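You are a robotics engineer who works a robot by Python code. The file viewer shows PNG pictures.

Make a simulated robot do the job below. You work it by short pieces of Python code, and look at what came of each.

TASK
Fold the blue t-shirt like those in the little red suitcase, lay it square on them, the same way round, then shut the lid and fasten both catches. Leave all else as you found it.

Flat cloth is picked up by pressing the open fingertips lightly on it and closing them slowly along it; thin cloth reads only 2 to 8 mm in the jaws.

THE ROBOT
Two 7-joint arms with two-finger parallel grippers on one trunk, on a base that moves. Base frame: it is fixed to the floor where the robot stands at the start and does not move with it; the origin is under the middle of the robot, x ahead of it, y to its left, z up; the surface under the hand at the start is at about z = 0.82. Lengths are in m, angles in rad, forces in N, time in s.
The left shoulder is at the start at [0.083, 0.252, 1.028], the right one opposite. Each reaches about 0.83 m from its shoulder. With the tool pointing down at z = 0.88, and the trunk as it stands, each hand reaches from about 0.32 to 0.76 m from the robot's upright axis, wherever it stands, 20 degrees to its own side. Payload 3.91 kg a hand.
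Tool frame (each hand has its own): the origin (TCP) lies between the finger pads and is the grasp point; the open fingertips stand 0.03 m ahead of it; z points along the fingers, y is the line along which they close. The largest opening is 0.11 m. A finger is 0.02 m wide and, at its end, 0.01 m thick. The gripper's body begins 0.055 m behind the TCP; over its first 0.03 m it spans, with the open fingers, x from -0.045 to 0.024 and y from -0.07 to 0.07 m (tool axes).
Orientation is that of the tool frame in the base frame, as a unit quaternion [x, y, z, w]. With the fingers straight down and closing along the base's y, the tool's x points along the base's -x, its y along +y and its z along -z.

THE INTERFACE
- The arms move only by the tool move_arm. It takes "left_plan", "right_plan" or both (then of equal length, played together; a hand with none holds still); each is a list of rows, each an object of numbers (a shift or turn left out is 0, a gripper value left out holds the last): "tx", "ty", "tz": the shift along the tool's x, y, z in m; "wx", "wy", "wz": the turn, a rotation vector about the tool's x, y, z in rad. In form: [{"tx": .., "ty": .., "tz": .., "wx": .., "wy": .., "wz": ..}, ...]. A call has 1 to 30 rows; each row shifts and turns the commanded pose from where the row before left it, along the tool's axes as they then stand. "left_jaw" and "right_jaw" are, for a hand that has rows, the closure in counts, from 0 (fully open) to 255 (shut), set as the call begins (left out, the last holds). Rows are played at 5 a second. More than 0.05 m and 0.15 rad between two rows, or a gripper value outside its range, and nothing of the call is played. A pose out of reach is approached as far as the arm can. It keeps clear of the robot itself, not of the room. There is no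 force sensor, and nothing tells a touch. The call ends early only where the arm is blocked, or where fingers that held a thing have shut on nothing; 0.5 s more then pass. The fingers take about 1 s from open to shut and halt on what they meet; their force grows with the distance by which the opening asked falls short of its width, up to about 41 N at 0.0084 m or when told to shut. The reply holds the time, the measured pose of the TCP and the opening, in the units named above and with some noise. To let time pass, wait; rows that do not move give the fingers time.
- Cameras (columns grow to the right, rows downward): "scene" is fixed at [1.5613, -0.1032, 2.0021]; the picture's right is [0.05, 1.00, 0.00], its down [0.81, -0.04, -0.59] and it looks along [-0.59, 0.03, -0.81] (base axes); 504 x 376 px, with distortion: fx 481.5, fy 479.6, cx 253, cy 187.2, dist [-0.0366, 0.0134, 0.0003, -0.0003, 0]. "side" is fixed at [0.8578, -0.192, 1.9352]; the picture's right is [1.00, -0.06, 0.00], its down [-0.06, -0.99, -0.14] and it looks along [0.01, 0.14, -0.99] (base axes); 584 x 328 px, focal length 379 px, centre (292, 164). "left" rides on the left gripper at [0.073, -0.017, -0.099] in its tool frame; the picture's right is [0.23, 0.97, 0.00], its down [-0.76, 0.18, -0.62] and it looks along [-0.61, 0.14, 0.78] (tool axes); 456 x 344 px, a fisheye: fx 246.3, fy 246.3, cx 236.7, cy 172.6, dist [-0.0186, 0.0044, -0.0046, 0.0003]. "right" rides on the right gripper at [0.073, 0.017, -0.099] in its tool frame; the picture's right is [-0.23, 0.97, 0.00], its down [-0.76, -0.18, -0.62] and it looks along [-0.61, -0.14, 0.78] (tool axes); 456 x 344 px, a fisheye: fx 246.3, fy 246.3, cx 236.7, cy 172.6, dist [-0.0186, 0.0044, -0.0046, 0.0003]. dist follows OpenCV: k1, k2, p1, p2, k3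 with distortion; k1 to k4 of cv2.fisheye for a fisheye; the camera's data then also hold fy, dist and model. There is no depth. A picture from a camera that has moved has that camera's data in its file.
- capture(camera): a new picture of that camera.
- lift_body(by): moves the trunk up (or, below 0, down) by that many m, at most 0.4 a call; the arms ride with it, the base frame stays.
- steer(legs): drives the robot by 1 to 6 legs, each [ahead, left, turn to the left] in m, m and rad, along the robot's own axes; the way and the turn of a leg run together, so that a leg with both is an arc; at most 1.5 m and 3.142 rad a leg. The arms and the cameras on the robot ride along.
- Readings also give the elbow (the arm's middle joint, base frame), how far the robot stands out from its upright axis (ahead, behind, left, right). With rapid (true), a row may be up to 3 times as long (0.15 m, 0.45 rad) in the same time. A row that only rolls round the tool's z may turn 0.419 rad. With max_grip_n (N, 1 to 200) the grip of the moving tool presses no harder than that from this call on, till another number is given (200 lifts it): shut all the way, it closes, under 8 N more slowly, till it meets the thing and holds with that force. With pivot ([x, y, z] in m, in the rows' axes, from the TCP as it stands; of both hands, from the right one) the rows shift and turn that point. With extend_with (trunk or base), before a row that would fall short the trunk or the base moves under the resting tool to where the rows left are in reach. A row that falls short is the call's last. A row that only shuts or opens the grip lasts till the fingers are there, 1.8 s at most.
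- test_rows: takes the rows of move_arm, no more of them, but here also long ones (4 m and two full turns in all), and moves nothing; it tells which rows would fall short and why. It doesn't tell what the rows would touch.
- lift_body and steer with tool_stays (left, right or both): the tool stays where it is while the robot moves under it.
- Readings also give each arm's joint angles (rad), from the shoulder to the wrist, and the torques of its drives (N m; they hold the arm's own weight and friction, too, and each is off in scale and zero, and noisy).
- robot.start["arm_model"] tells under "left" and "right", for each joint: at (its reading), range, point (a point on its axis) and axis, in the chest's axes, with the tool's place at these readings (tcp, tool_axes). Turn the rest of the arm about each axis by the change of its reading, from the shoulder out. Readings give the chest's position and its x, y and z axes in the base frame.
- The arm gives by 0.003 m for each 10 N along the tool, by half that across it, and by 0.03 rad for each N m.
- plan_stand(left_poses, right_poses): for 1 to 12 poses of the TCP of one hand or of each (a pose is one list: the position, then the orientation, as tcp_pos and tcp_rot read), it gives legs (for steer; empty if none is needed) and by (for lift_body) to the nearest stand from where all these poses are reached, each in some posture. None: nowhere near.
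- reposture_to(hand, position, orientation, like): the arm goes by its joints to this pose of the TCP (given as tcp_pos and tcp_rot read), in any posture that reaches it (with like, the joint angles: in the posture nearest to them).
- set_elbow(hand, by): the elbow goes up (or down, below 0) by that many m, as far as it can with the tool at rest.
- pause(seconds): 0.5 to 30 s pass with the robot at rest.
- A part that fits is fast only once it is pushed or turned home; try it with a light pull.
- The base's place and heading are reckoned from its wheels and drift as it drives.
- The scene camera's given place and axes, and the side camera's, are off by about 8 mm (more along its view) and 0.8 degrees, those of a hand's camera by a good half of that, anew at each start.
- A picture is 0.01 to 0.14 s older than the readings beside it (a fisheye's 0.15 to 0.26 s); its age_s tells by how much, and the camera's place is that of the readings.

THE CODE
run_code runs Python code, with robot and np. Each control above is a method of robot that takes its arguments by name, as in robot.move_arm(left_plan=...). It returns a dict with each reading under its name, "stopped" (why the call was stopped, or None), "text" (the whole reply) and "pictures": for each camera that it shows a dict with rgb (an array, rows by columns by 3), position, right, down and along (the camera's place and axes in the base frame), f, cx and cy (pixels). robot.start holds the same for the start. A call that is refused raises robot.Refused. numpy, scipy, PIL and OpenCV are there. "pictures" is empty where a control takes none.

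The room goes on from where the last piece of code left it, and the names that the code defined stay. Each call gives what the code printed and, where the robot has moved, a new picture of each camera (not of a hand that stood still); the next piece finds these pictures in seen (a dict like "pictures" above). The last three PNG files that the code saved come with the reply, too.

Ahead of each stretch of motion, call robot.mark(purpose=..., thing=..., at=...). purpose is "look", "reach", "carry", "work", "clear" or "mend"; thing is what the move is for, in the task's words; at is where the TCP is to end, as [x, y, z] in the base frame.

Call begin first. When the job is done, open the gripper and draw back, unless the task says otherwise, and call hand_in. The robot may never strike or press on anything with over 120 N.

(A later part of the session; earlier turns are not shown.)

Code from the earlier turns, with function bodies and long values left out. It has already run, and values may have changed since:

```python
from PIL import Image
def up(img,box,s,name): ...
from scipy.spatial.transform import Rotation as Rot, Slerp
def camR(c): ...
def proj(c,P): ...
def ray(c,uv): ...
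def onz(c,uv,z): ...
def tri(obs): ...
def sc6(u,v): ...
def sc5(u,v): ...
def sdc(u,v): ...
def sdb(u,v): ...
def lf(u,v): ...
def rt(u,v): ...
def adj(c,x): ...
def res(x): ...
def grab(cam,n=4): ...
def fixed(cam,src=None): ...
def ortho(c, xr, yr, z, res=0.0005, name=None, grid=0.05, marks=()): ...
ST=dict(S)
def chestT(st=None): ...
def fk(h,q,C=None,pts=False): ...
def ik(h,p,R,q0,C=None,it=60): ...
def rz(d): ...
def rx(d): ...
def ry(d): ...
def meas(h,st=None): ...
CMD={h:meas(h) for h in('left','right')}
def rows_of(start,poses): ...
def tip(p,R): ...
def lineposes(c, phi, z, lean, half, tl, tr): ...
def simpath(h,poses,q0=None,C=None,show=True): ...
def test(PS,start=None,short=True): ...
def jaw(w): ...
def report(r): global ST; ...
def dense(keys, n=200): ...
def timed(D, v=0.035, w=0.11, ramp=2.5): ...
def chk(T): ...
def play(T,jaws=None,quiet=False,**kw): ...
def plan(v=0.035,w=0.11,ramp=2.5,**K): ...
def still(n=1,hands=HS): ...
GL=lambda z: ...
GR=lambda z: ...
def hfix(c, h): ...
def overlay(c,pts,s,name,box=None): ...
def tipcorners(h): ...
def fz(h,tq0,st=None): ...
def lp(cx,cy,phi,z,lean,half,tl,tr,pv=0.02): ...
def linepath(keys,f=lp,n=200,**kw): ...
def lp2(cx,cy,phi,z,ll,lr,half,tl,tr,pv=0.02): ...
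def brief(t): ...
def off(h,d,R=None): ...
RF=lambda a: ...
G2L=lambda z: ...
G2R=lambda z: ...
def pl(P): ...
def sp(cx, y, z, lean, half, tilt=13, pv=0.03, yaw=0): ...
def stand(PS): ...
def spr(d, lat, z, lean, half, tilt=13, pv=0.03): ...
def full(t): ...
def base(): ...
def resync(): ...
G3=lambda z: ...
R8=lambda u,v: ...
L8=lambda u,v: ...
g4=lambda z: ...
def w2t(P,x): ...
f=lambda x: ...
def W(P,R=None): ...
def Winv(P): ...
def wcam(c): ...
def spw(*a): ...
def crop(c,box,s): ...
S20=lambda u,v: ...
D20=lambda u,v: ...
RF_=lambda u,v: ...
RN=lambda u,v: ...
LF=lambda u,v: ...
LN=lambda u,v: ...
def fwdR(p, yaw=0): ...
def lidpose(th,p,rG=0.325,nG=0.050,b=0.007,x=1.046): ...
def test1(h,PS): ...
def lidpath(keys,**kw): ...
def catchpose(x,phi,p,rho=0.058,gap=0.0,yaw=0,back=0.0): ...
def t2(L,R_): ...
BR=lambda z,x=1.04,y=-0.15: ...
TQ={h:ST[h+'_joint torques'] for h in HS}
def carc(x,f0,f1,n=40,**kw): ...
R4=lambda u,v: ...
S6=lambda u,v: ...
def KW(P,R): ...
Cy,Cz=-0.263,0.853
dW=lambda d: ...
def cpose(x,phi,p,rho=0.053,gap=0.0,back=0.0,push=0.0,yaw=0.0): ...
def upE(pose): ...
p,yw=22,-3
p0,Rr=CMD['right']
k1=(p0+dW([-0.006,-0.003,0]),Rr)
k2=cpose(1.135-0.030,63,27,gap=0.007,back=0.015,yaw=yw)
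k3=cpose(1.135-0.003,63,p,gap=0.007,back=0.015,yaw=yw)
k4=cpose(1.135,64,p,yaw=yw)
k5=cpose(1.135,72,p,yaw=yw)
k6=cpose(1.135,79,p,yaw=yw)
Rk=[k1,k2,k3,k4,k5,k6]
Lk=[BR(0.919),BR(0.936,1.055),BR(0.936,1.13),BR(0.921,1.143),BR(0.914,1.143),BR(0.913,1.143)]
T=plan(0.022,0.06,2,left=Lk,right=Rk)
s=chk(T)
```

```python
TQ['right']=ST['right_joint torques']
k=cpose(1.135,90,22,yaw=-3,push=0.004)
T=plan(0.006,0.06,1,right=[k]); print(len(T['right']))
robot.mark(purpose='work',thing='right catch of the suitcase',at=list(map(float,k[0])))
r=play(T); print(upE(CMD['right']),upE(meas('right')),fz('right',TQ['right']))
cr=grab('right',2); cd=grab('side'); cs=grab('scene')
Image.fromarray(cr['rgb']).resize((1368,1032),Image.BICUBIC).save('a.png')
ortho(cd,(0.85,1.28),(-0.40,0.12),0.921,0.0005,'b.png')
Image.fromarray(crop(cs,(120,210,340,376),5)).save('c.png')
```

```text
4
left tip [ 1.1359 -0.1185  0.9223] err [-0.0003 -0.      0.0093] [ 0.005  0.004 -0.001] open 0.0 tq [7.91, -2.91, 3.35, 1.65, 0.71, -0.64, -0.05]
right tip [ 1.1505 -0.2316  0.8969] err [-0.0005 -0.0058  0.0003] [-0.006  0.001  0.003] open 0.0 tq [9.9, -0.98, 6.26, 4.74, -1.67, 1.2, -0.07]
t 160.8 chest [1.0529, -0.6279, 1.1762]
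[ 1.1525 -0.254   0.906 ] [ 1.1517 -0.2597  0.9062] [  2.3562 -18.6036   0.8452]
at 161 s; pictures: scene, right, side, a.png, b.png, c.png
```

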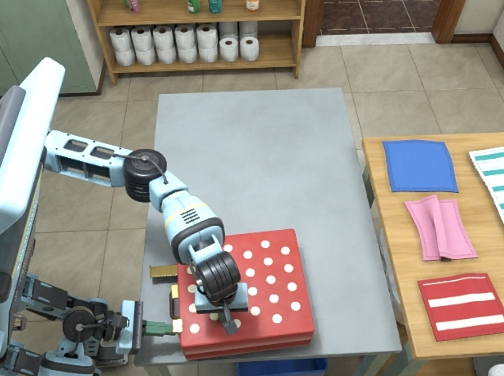

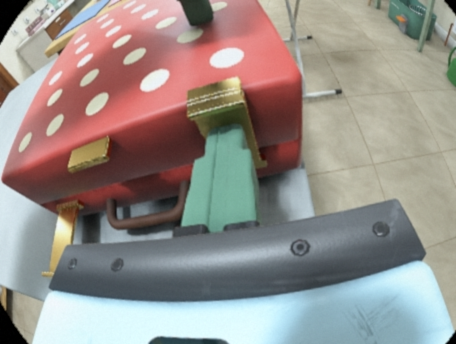

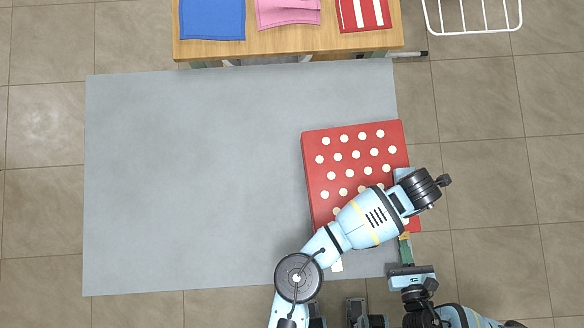

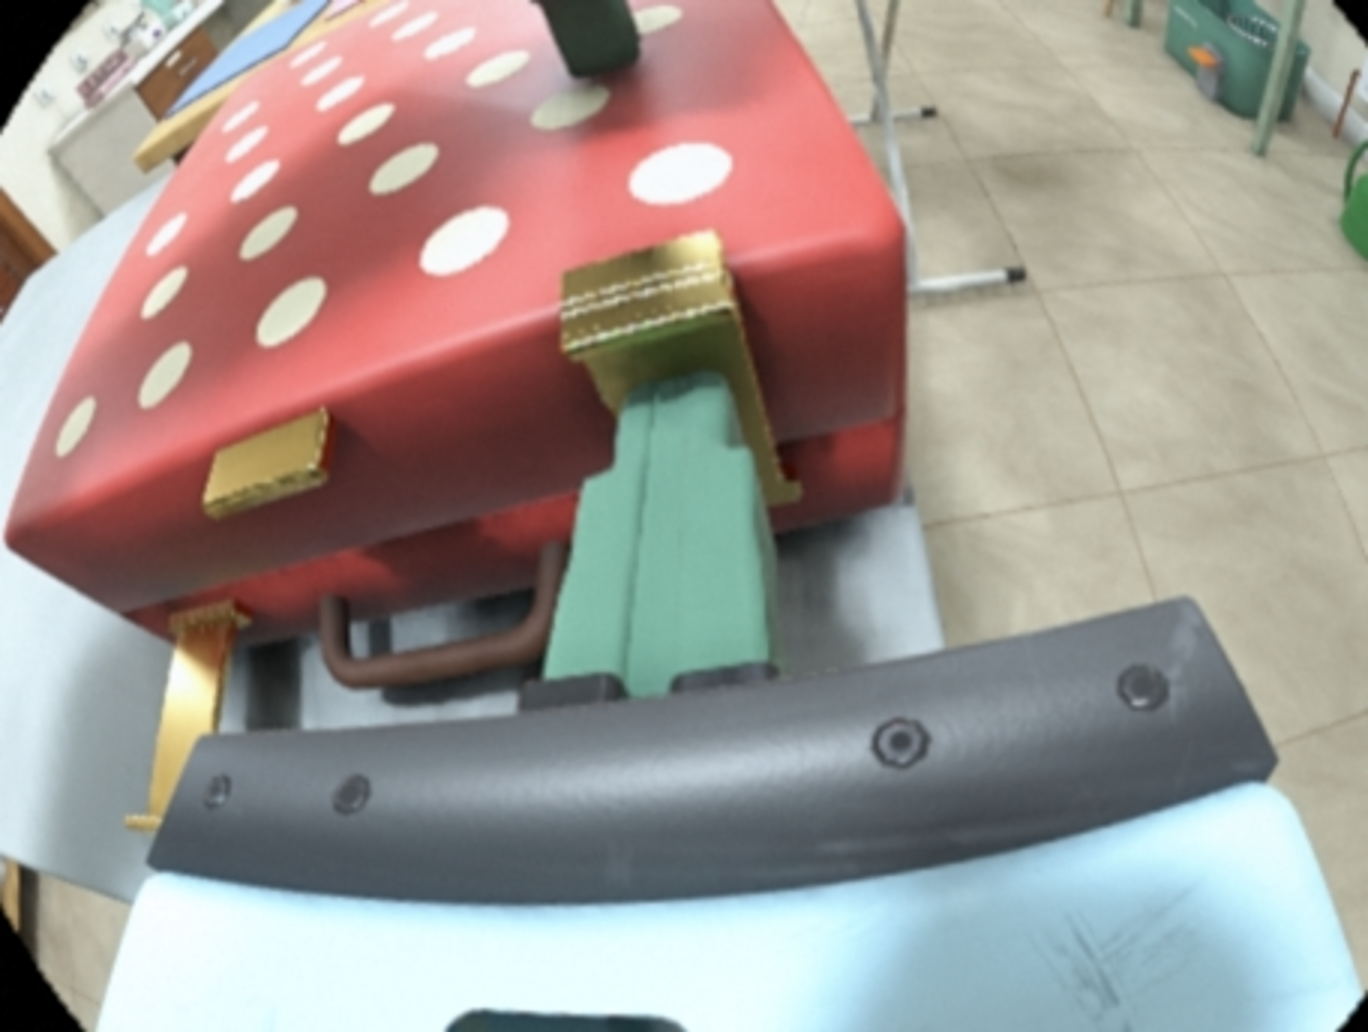

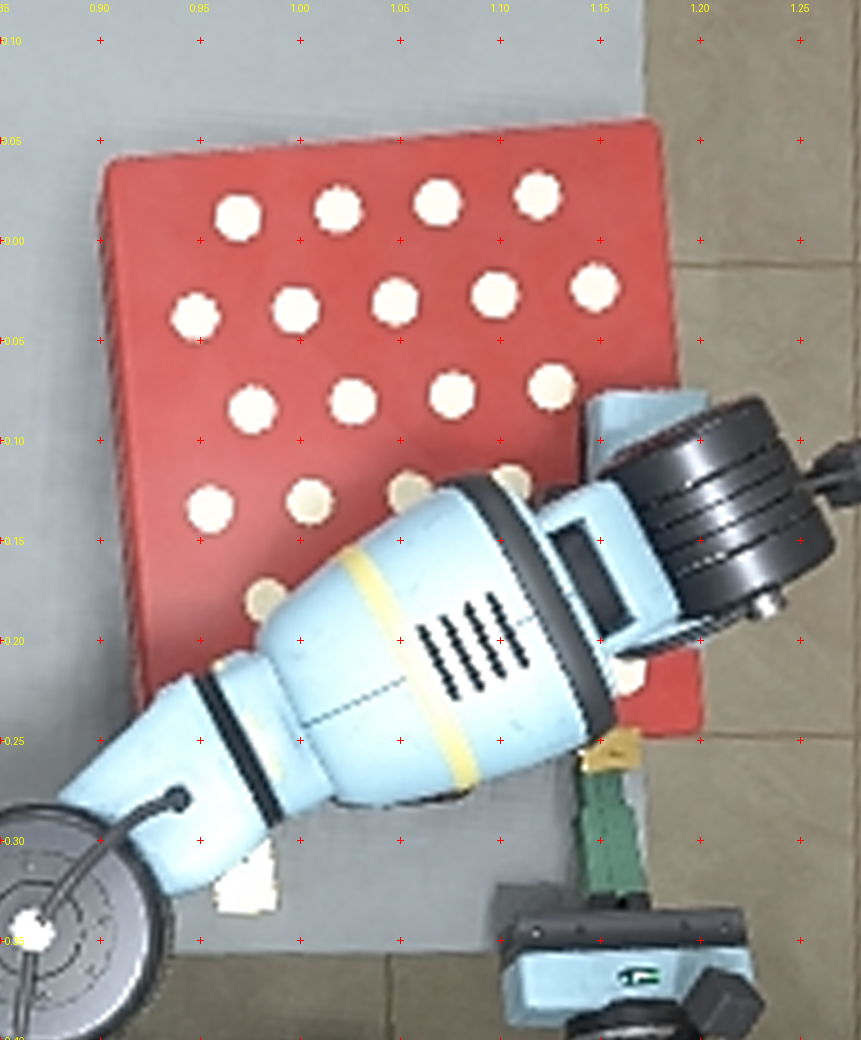

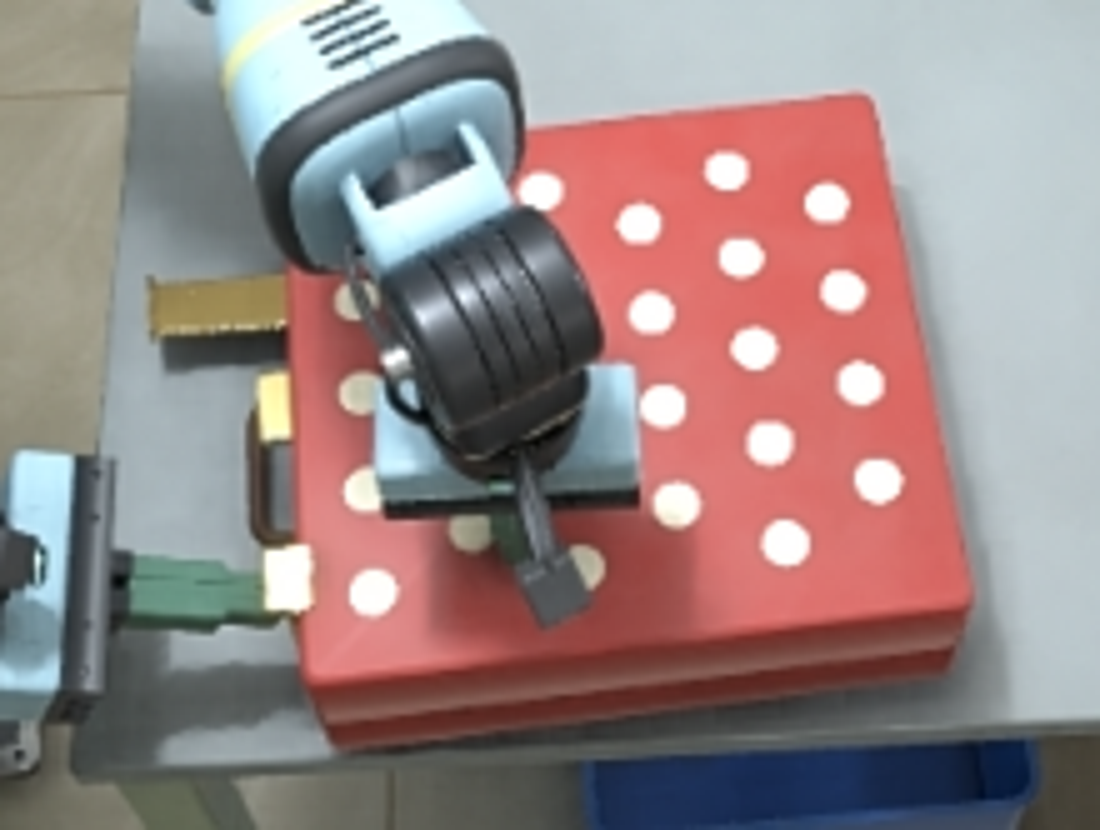

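```python
cr=grab('right',6); cd=grab('side',8); cs=grab('scene',8); cl=grab('left',4)
CR1=cr
Image.fromarray(crop(cr,(160,55,320,185),8)).save('a.png')
Image.fromarray(crop(cs,(150,290,210,365),14)).save('b.png')
Image.fromarray(crop(cl,(350,110,456,230),9)).save('c.png')
```

```text
at 161 s; pictures: a.png, b.png, c.png
```

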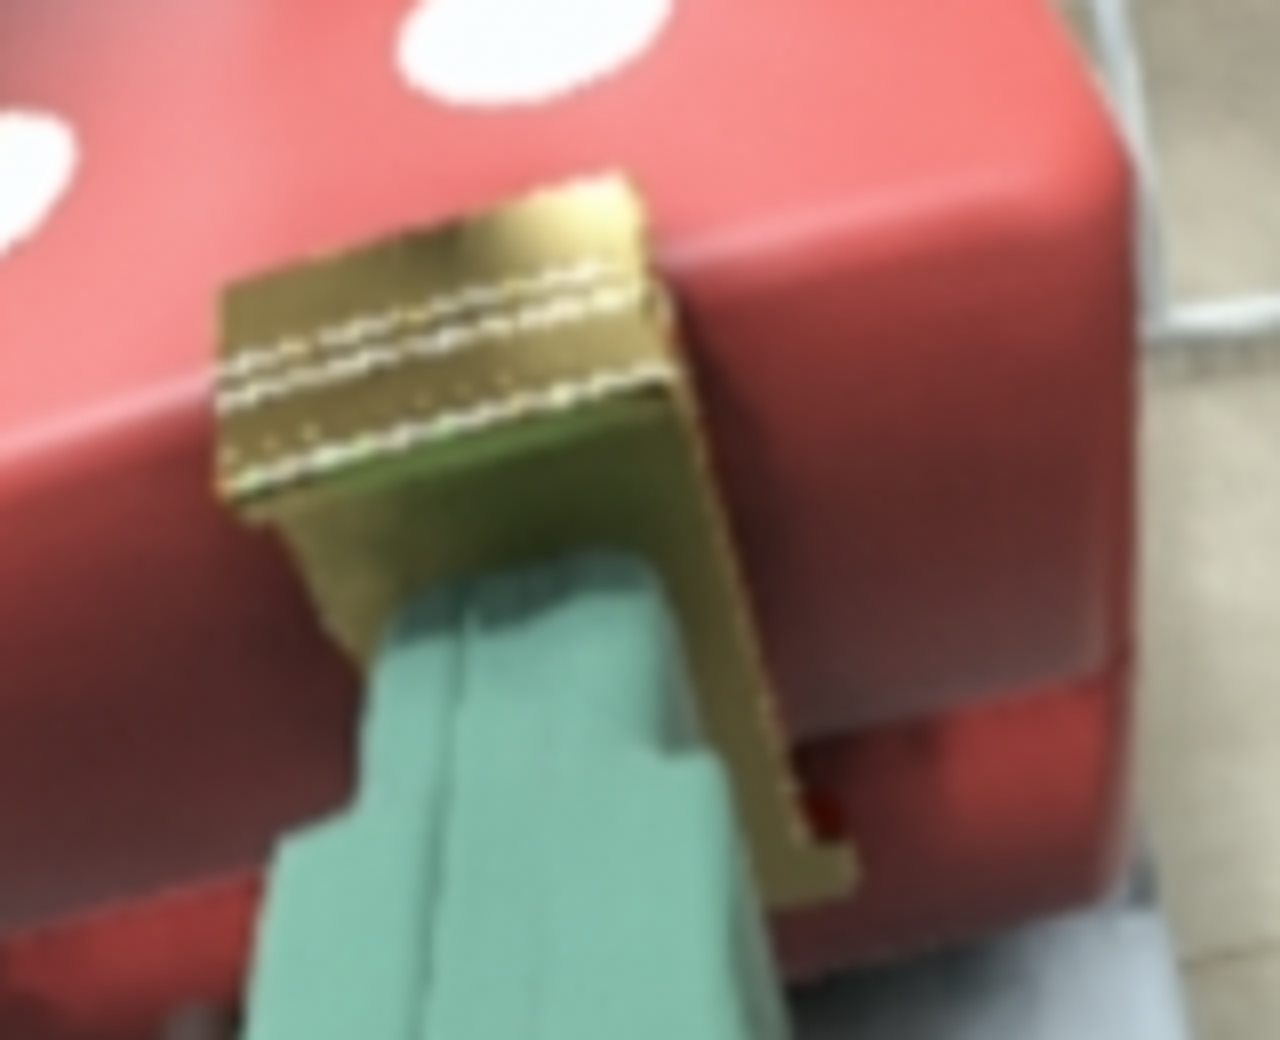

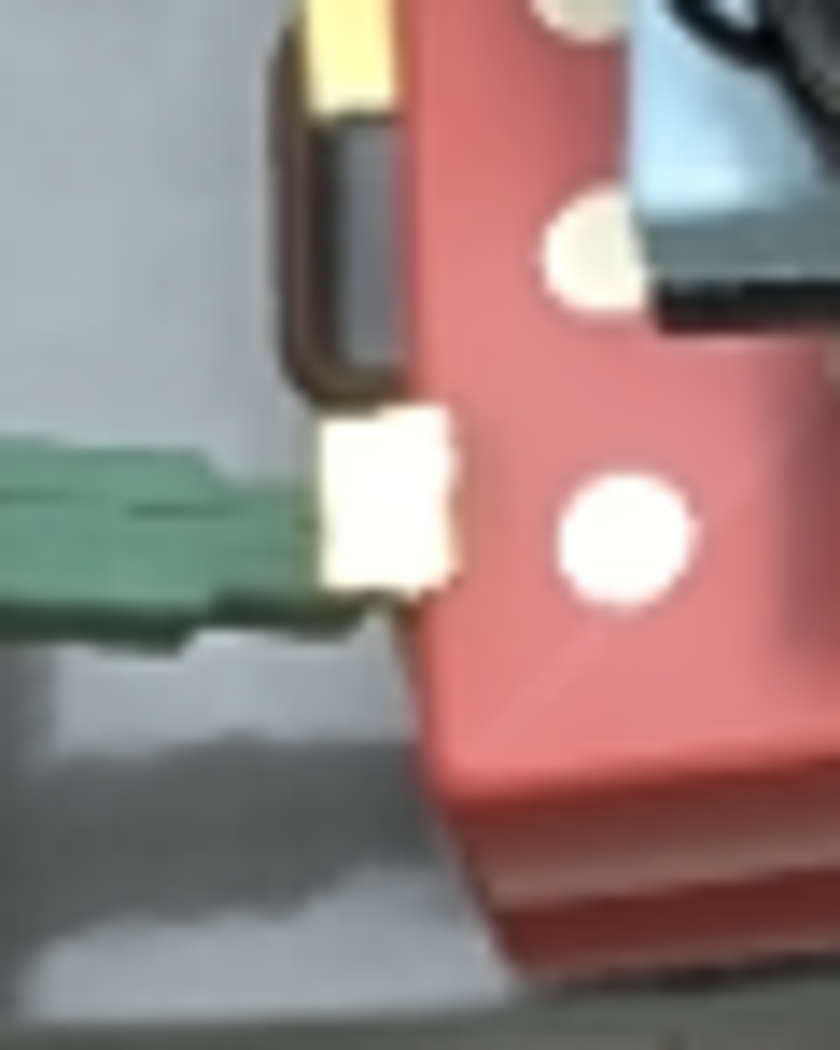

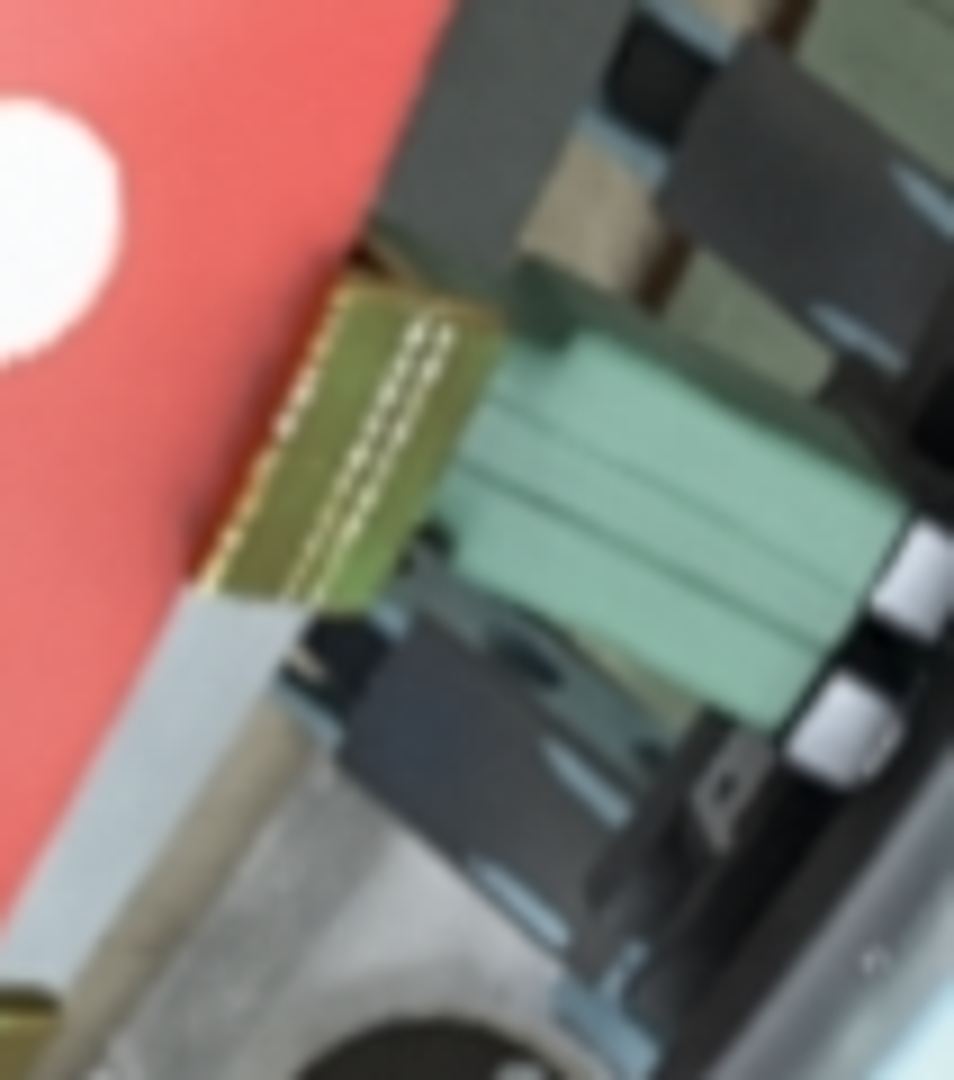

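```python
k=cpose(1.135,90,22,yaw=-3,push=0.0105)
T=plan(0.004,0.06,1,right=[k],left=[BR(0.9095,1.143)]); print(len(T['right']))
robot.mark(purpose='work',thing='right catch of the suitcase',at=list(map(float,k[0])))
r=play(T); print(upE(CMD['right']),upE(meas('right')),fz('right',TQ['right']))
cr=grab('right',4); cd=grab('side'); cs=grab('scene',8); CR2=cr
Image.fromarray(crop(cr,(160,55,320,185),8)).save('a.png')
Image.fromarray(crop(cs,(150,290,210,365),14)).save('b.png')
ortho(cd,(0.85,1.28),(-0.40,0.12),0.921,0.0005,'c.png')
```

```text
3
left tip [ 1.1364 -0.1153  0.9221] err [0.0002 0.0029 0.0126] [ 0.015  0.005 -0.   ] open 0.0 tq [3.9, -4.51, 0.62, 2.92, 1.64, 0.42, 0.06]
right tip [ 1.1496 -0.2284  0.8969] err [-0.0005 -0.009   0.0003] [-0.008  0.001  0.005] open 0.0 tq [10.96, -1.41, 7.91, 4.51, -2.2, 1.35, -0.13]
t 161.6 chest [1.0532, -0.6284, 1.1763]
[ 1.152  -0.2475  0.906 ] [ 1.151  -0.2565  0.9061] [  2.5407 -22.5871  -0.0999]
at 162 s; pictures: scene, right, side, a.png, b.png, c.png
```

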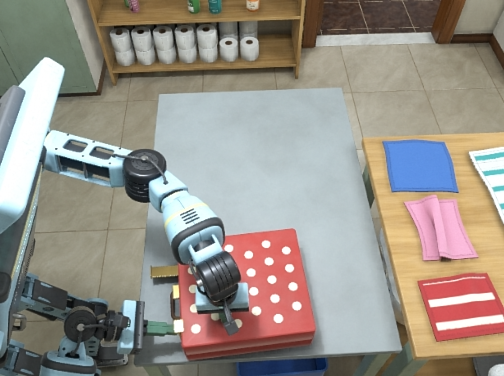

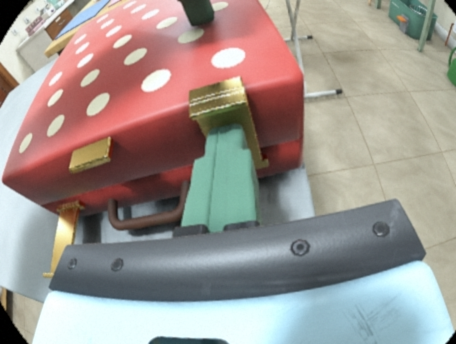

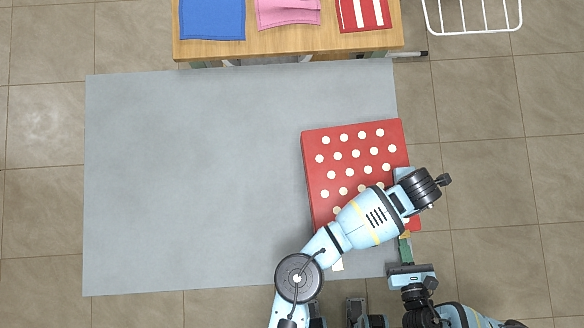

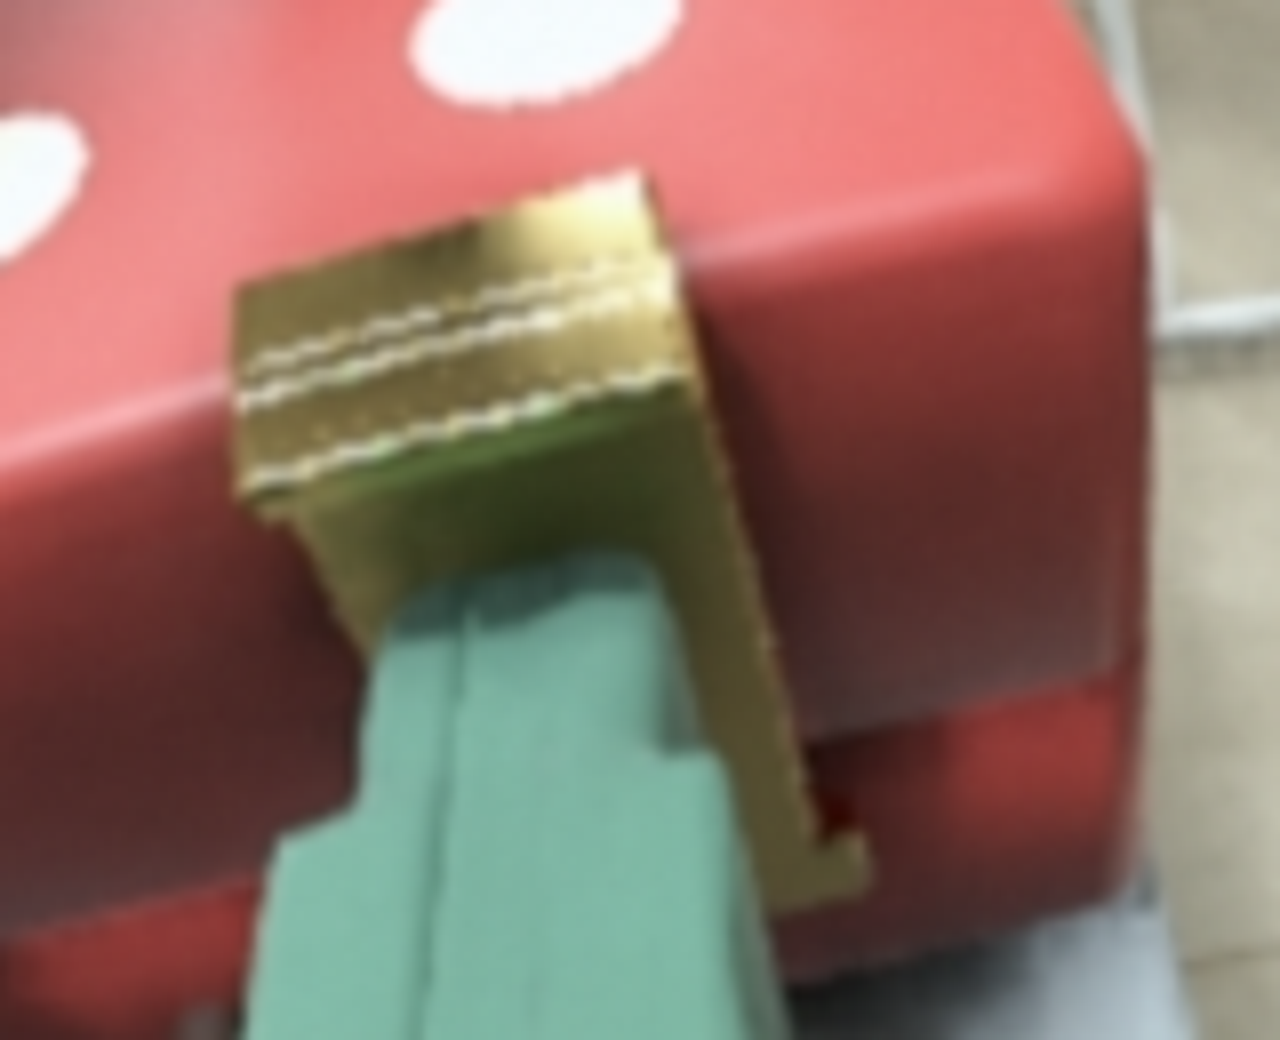

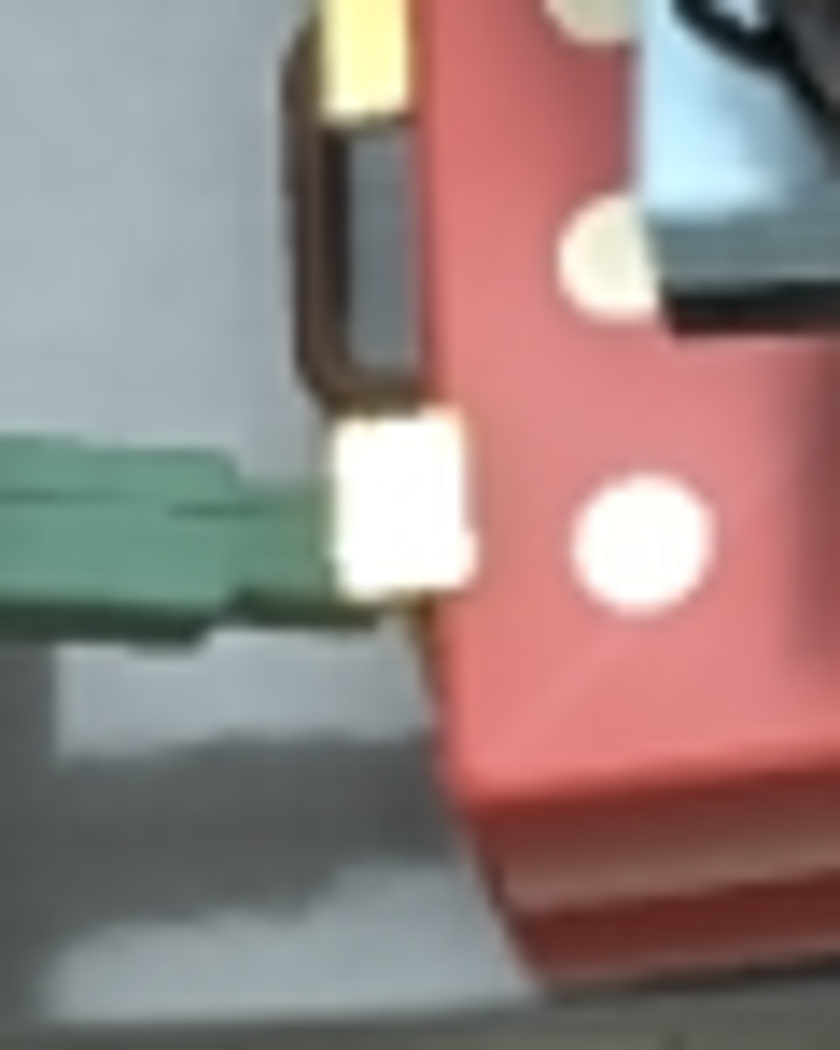

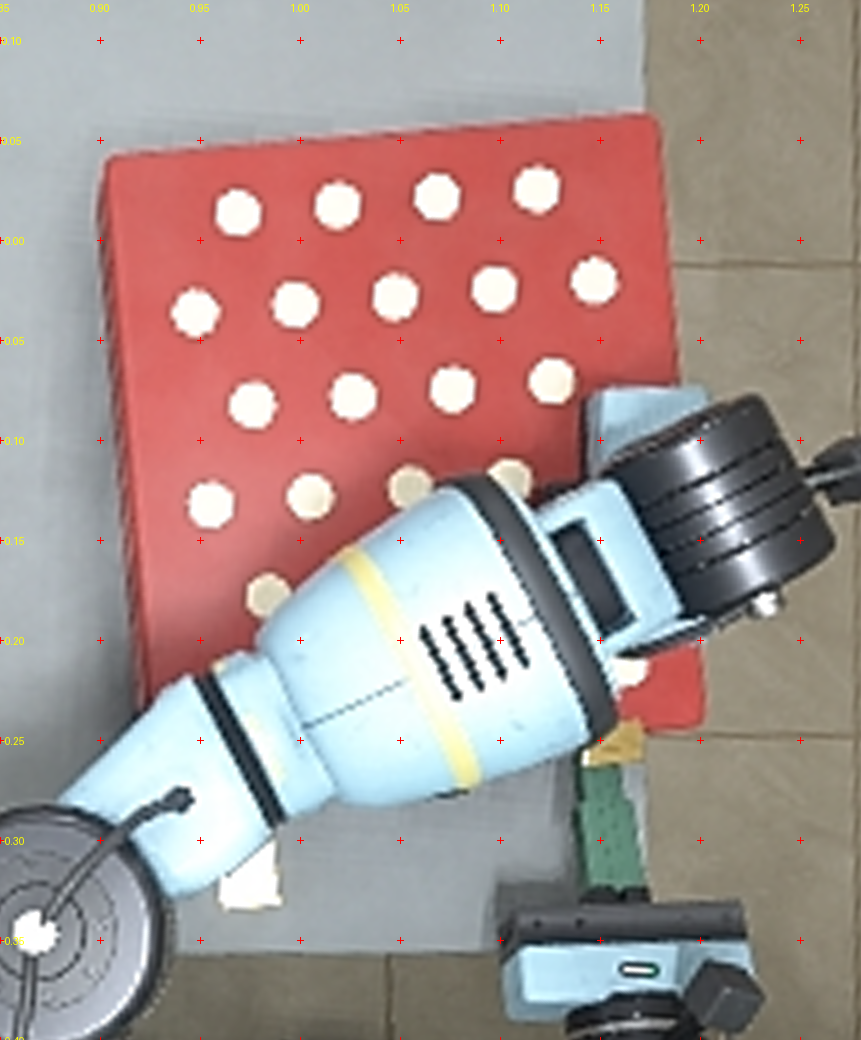

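```python
from scipy import ndimage as ndi
from scipy.optimize import least_squares
cr=grab('right',8); cl=grab('left',8); cd=grab('side',8); cs=grab('scene',8)
def dots(c,amin=15,amax=3000,thr=None):
    im=c['rgb'].astype(float); R_,G,B=im[...,0],im[...,1],im[...,2]
    red=(R_>G*1.35)&(R_>B*1.35)&(G<B*1.25)&(R_>60)
    lab,n=ndi.label(~red); out=[]
    for i,sl in enumerate(ndi.find_objects(lab),1):
        m=lab==i; a=m.sum()
        if amin<a<amax:
            mm=ndi.binary_dilation(m,iterations=2); ring=ndi.binary_dilation(mm,iterations=1)&~mm
            if red[ring].mean()<0.95: continue
            q=G/np.maximum(R_,1); lo=np.median(q[ring]); hi=np.percentile(q[m],80)
            w=np.clip((q-lo)/(hi-lo),0,1)*mm; yy,xx=np.nonzero(mm)
            out.append([(w[yy,xx]*xx).sum()/w.sum()+0.5,(w[yy,xx]*yy).sum()/w.sum()+0.5,a])
    return np.array(out)
ds=dots(cs); dd=dots(cd)
Ps=onz(cs,ds[:,:2],0.921); Pd=onz(cd,dd[:,:2],0.921)
print(np.round(Ps,4)); print(np.round(Pd,4))
crw=wcam(hfix(cr,'right')); clw=wcam(hfix(cl,'left'))
dr=dots(cr); dl=dots(cl)
print(np.c_[np.round(dr,1),np.round(onz(crw,dr[:,:2],0.921),4)]); print(np.c_[np.round(dl,1),np.round(onz(clw,dl[:,:2],0.921),4)])
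Image.fromarray(crop(cr,(30,180,130,290),9)).save('a.png')
Image.fromarray(crop(cr,(175,65,285,180),9)).save('b.png')
Image.fromarray(crop(cl,(360,125,430,195),14)).save('c.png')
```

```text
[[ 0.9462 -0.0368  0.921 ]
 [ 0.9671  0.0133  0.921 ]
 [ 0.9748 -0.0828  0.921 ]
 [ 0.9959 -0.0327  0.921 ]
 [ 1.0171  0.0171  0.921 ]
 [ 1.0248 -0.0789  0.921 ]
 [ 1.0462 -0.0288  0.921 ]
 [ 1.0669  0.0209  0.921 ]
 [ 1.1216  0.4219  0.921 ]
 [ 1.0959 -0.0251  0.921 ]
 [ 1.117   0.025   0.921 ]
 [ 1.1244 -0.071   0.921 ]
 [ 1.1458 -0.0209  0.921 ]
 [ 1.1788  0.4255  0.921 ]
 [ 1.1611 -0.2126  0.921 ]]
[[ 1.0896  0.3767  0.921 ]
 [ 1.1466  0.3767  0.921 ]
 [ 1.1183  0.0254  0.921 ]
 [ 1.0685  0.0215  0.921 ]
 [ 1.0187  0.0174  0.921 ]
 [ 0.9689  0.0137  0.921 ]
 [ 1.1471 -0.0204  0.921 ]
 [ 1.0972 -0.0244  0.921 ]
 [ 1.0475 -0.0283  0.921 ]
 [ 0.9974 -0.0323  0.921 ]
 [ 0.9476 -0.0364  0.921 ]
 [ 1.1258 -0.0704  0.921 ]
 [ 1.076  -0.0745  0.921 ]
 [ 1.0264 -0.0784  0.921 ]
 [ 0.9762 -0.0825  0.921 ]
 [ 1.0047 -0.1281  0.921 ]
 [ 0.9553 -0.1324  0.921 ]]
[[ 113.9      30.6     103.        1.0152   -0.0704    0.921 ]
 [ 122.6      41.4     144.        1.0455   -0.1203    0.921 ]
 [  82.1      48.       89.        0.9624   -0.0742    0.921 ]
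 [ 135.6      56.3     241.        1.0751   -0.1677    0.921 ]
 [ 228.6      57.9     552.        1.1561   -0.212     0.921 ]
 [  85.2      60.4     117.        0.9929   -0.1232    0.921 ]
 [  90.1      78.      185.        1.0233   -0.1717    0.921 ]
 [ 156.2      80.4     466.        1.1046   -0.2156    0.921 ]
 [  55.4      78.5     105.        0.9406   -0.1267    0.921 ]
 [  55.1      98.      140.        0.9716   -0.1755    0.921 ]
 [  98.      104.3     335.        1.053    -0.2194    0.921 ]
 [  55.4     125.7     238.        1.0011   -0.2232    0.921 ]
 [  25.4     143.1     196.        0.9491   -0.2269    0.921 ]
 [  90.5     156.9    1122.        1.0642   -0.2698    0.921 ]]
[[  65.4     103.1     589.        1.1476   -0.0231    0.921 ]
 [ 200.3     112.     1016.        1.1551   -0.1196    0.921 ]
 [  28.4     131.8     343.        1.1186    0.0235    0.921 ]
 [ 348.6     136.1     709.        1.1626   -0.2156    0.921 ]
 [ 127.4     140.8     690.        1.1261   -0.0733    0.921 ]
 [  76.7     163.7     413.        1.0972   -0.0267    0.921 ]
 [  43.2     181.1     244.        1.0678    0.0199    0.921 ]
 [ 324.3     194.3     479.        1.1125   -0.2196    0.921 ]]
at 162 s; pictures: a.png, b.png, c.png
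```

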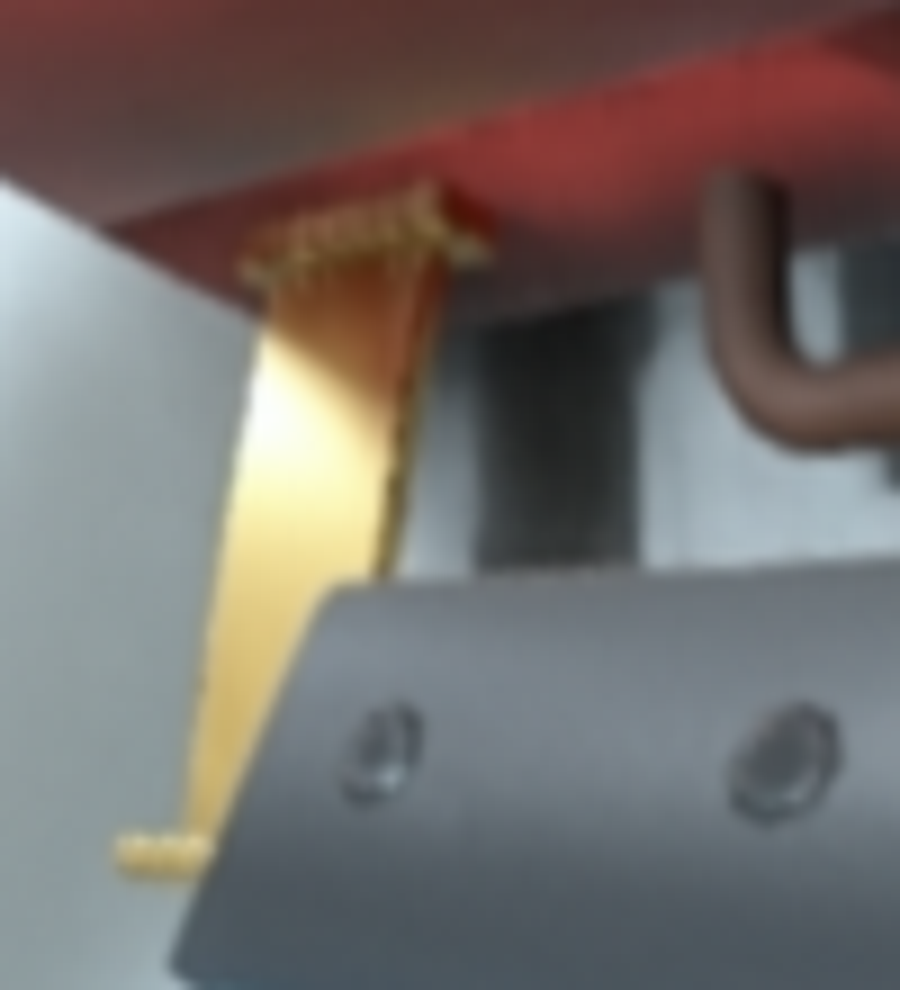

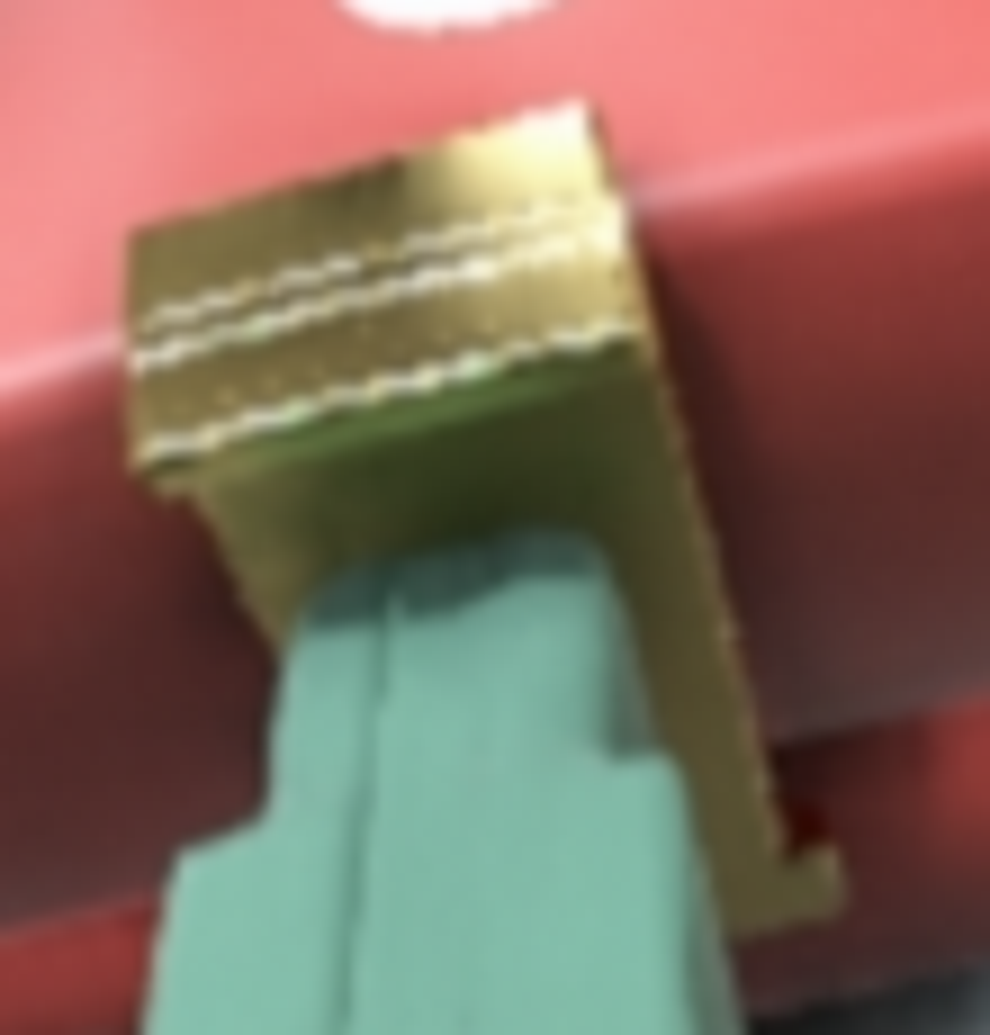

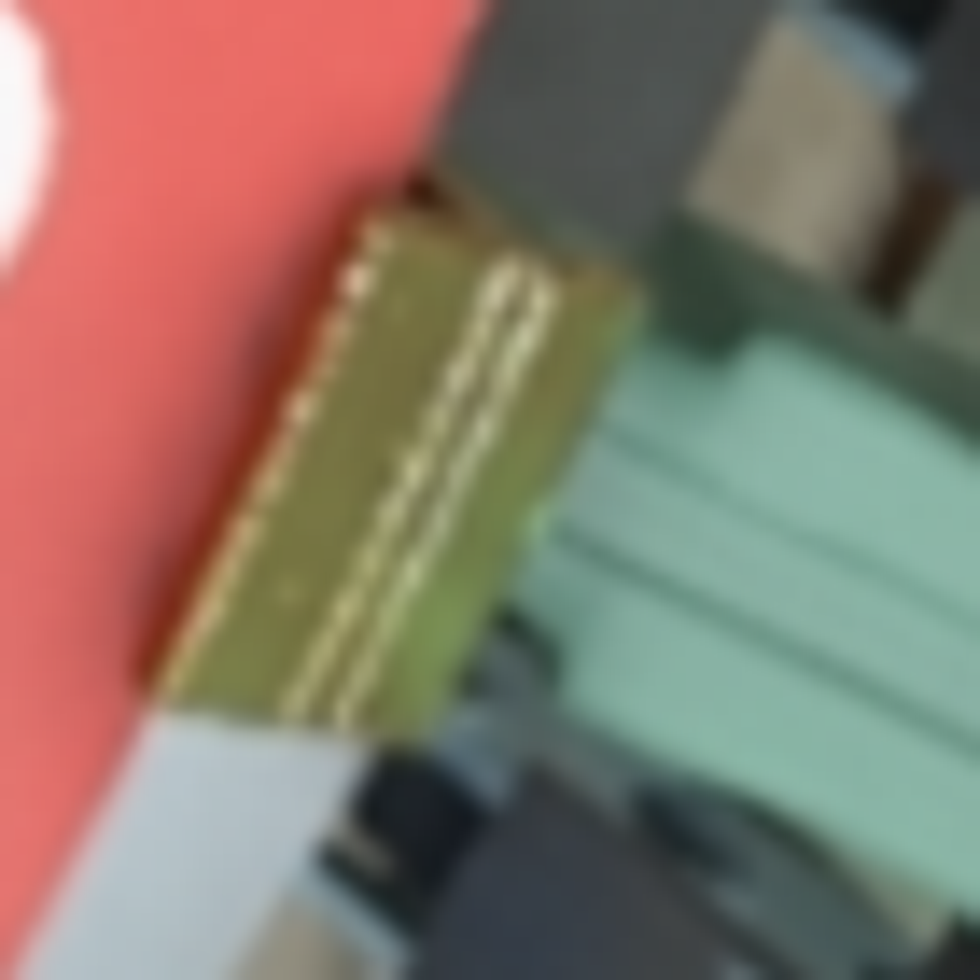

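```python
G=np.array([[u,v,0] for j,v in enumerate([0.12,0.072,0.024,-0.024,-0.072,-0.12]) for u in ([-0.075,-0.025,0.025,0.075] if j%2==0 else [-0.1,-0.05,0,0.05,0.1])])
def casefit(P,x0=(1.052,-0.1,4.5)):
    x=np.array(x0,float)
    for it in range(3):
        Q=G@rz(x[2]).T+np.r_[x[:2],0.921]; d=np.linalg.norm(P[:,None,:2]-Q[None,:,:2],axis=2); i=d.argmin(1); ok=d.min(1)<0.015
        s=least_squares(lambda x:((G[i[ok]]@rz(x[2]).T+np.r_[x[:2],0.921])-P[ok])[:,:2].ravel(),x); x=s.x
    return x,np.abs(s.fun).max()
xs,e1=casefit(Ps); xd,e2=casefit(Pd); print(xs,e1,xd,e2)
def tocase(c,x):
    d=dict(c); d['position']=rz(-x[2])@(np.array(c['position'])-np.r_[x[:2],0.921])
    for k in('right','down','along'): d[k]=rz(-x[2])@np.array(c[k])
    return d
def pnp(c,x,rad=0.0115):
    c0=tocase(c,x); D=dots(c); P=onz(c0,D[:,:2],0); d=np.linalg.norm(P[:,None]-G[None],axis=2); i=d.argmin(1); ok=d.min(1)<0.018
    a=np.linspace(0,2*np.pi,24,endpoint=False); ring=np.c_[np.cos(a),np.sin(a),0*a]*rad
    def cam(q):
        d=dict(c0); M=Rot.from_rotvec(q[3:]).as_matrix(); d['position']=c0['position']+q[:3]
        for k in('right','down','along'): d[k]=M@c0[k]
        return d
    def cen(cc,g):
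        p=proj(cc,g+ring); x_,y_=p.T; x2,y2=np.roll(x_,-1),np.roll(y_,-1); cr_=x_*y2-x2*y_; A=cr_.sum()/2
        return np.array([((x_+x2)*cr_).sum(),((y_+y2)*cr_).sum()])/(6*A)
    f=lambda q: np.concatenate([cen(cam(q),g)-uv for g,uv in zip(G[i[ok]],D[ok,:2])])
    s=least_squares(f,np.zeros(6),loss='soft_l1',f_scale=0.3); print('pnp',ok.sum(),np.round(s.x,4),'rms',np.round(np.sqrt((s.fun**2).mean()),2))
    return cam(s.x)
kr=pnp(crw,xd); kl=pnp(clw,xd); ks=tocase(cs,xs); kd=tocase(cd,xd)
print(kr['position'],kl['position'])
rp=lambda u,v:(175+u/9,65+v/9); lp=lambda u,v:(360+u/14,125+v/14)
for nm,a,b in [('hook L',rp(130,232),lp(380,225)),('hook R',rp(585,98),lp(165,705)),('lug L',rp(135,458),lp(645,290)),('lug R',rp(640,328),lp(428,742)),('line1 L',rp(133,325),lp(512,255)),('line2 L',rp(133,362),lp(548,270)),('line1 R',rp(607,200),lp(290,722)),('line2 R',rp(615,232),lp(340,730))]:
    P,e=tri([(kr,np.array(a)),(kl,np.array(b))]); print(nm,np.round(P,4),e)
def onx(c,uv,x):
    d=ray(c,uv); p=np.array(c['position']); return p+d*((x-p[0])/d[:,0])[:,None]
def ony(c,uv,y):
    d=ray(c,uv); p=np.array(c['position']); return p+d*((y-p[1])/d[:,1])[:,None]
for y in(-0.155,-0.158,-0.161,-0.164):
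    print(y,'far pin',np.round(ony(kr,[rp(838,850),rp(845,908)],y),4).tolist(),'near', np.round(ony(kr,[(30+u/9,180+v/9) for u,v in[(432,185),(490,245),(240,255)]],y),4).tolist())
```

```text
[ 1.0516 -0.1007  4.5346] 0.0003164346667980933 [ 1.053  -0.1002  4.5394] 0.00037168218355354554
pnp 13 [ 0.0062  0.004  -0.0031 -0.0018 -0.0011  0.004 ] rms 0.13
pnp 8 [-0.0008  0.004  -0.0011 -0.0029 -0.0024  0.0026] rms 0.07
[ 0.1055 -0.2541  0.0878] [ 0.1551 -0.0379  0.1347]
hook L [ 0.0897 -0.1535  0.0034] [array([26. , -0.1]), array([-4. , 18.6])]
hook R [ 0.0926 -0.145   0.009 ] [array([-23.4,  -3.9]), array([  7.7, -16.6])]
lug L [ 0.0901 -0.1729  0.0041] [array([29.2, -0.4]), array([-4. , 17.8])]
lug R [ 0.0922 -0.1648  0.008 ] [array([-26.4,  -3.9]), array([  7.8, -15.5])]
line1 L [ 0.0901 -0.1625  0.0041] [array([27.5, -0.2]), array([-4. , 18.3])]
line2 L [ 0.0899 -0.1654  0.004 ] [array([27.7, -0.2]), array([-4. , 17.9])]
line1 R [ 0.0923 -0.1542  0.0084] [array([-24.6,  -3.9]), array([  7.7, -16.1])]
line2 R [ 0.0924 -0.1575  0.0087] [array([-25. ,  -3.8]), array([  7.7, -15.8])]
-0.155 far pin [[0.109, -0.155, -0.0742], [0.1086, -0.155, -0.0841]] near [[-0.0743, -0.155, -0.0665], [-0.0798, -0.155, -0.0819], [-0.1159, -0.155, -0.0707]]
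-0.158 far pin [[0.1089, -0.158, -0.0693], [0.1085, -0.158, -0.0789]] near [[-0.0689, -0.158, -0.0618], [-0.0742, -0.158, -0.0767], [-0.1092, -0.158, -0.0659]]
-0.161 far pin [[0.1088, -0.161, -0.0643], [0.1084, -0.161, -0.0737]] near [[-0.0634, -0.161, -0.0571], [-0.0686, -0.161, -0.0716], [-0.1025, -0.161, -0.0611]]
-0.164 far pin [[0.1087, -0.164, -0.0594], [0.1084, -0.164, -0.0685]] near [[-0.058, -0.164, -0.0525], [-0.063, -0.164, -0.0665], [-0.0958, -0.164, -0.0563]]
at 162 s; pictures: none, as the robot has not moved
```

```python
for nm,a,b in [('hook R',rp(585,98),lp(380,225)),('hook L',rp(130,232),lp(165,705)),('lug R',rp(640,328),lp(645,290)),('lug L',rp(135,458),lp(428,742)),('line1 R',rp(607,200),lp(512,255)),('line2 R',rp(615,232),lp(548,270)),('line1 L',rp(133,325),lp(290,722)),('line2 L',rp(133,362),lp(340,730))]:
    P,e=tri([(kr,np.array(a)),(kl,np.array(b))]); print(nm,np.round(P,4),e)
print('near hinge', np.round(onx(kr,[(30+u/9,180+v/9) for u,v in[(432,185),(490,245),(445,262)]],-0.0735),4), np.round(onx(kr,[(30+240/9,180+255/9)],-0.108),4))
print('near lever left edge',np.round(onx(kr,[(30+u/9,180+v/9) for u,v in[(272,300),(225,550),(188,825),(120,840)]],-0.106),4))
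print('far lever left edge',np.round(onx(kr,[rp(195,495),rp(280,655)],0.076),4))
pts=[[x,y,z] for x in(-0.14,0.14) for y in(-0.155,) for z in(0,-0.02,-0.04,-0.06,-0.08,-0.101)]+[[x,-0.155,z] for x in np.arange(-0.12,0.13,0.02) for z in(0,-0.101)]
overlay(kr,pts,3,'a.png')
```

```text
hook R [ 0.1045 -0.1484  0.0048] [array([0.7, 0. ]), array([-0.2,  0.6])]
hook L [ 0.0758 -0.1491  0.0048] [array([0.3, 0.1]), array([-0. ,  0.2])]
lug R [ 0.1045 -0.1683  0.0041] [array([0.9, 0. ]), array([-0.2,  0.6])]
lug L [ 0.0759 -0.1685  0.0047] [array([0.4, 0.1]), array([-0.1,  0.3])]
line1 R [ 0.1045 -0.1578  0.0045] [array([1., 0.]), array([-0.2,  0.7])]
line2 R [ 0.1043 -0.1607  0.0045] [array([0.7, 0. ]), array([-0.2,  0.5])]
line1 L [ 0.076  -0.1578  0.0049] [array([0.3, 0.1]), array([-0. ,  0.3])]
line2 L [ 0.0761 -0.1613  0.0052] [array([0.4, 0.1]), array([-0.1,  0.3])]
near hinge [[-0.0735 -0.1554 -0.0658]
 [-0.0735 -0.1584 -0.0761]
 [-0.0735 -0.1631 -0.0694]] [[-0.108  -0.1586 -0.065 ]]
near lever left edge [[-0.106  -0.1627 -0.0697]
 [-0.106  -0.1938 -0.0672]
 [-0.106  -0.2257 -0.0645]
 [-0.106  -0.2293 -0.0549]]
far lever left edge [[ 0.076  -0.1631 -0.0048]
 [ 0.076  -0.1632 -0.0212]]
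at 162 s; pictures: a.png
```

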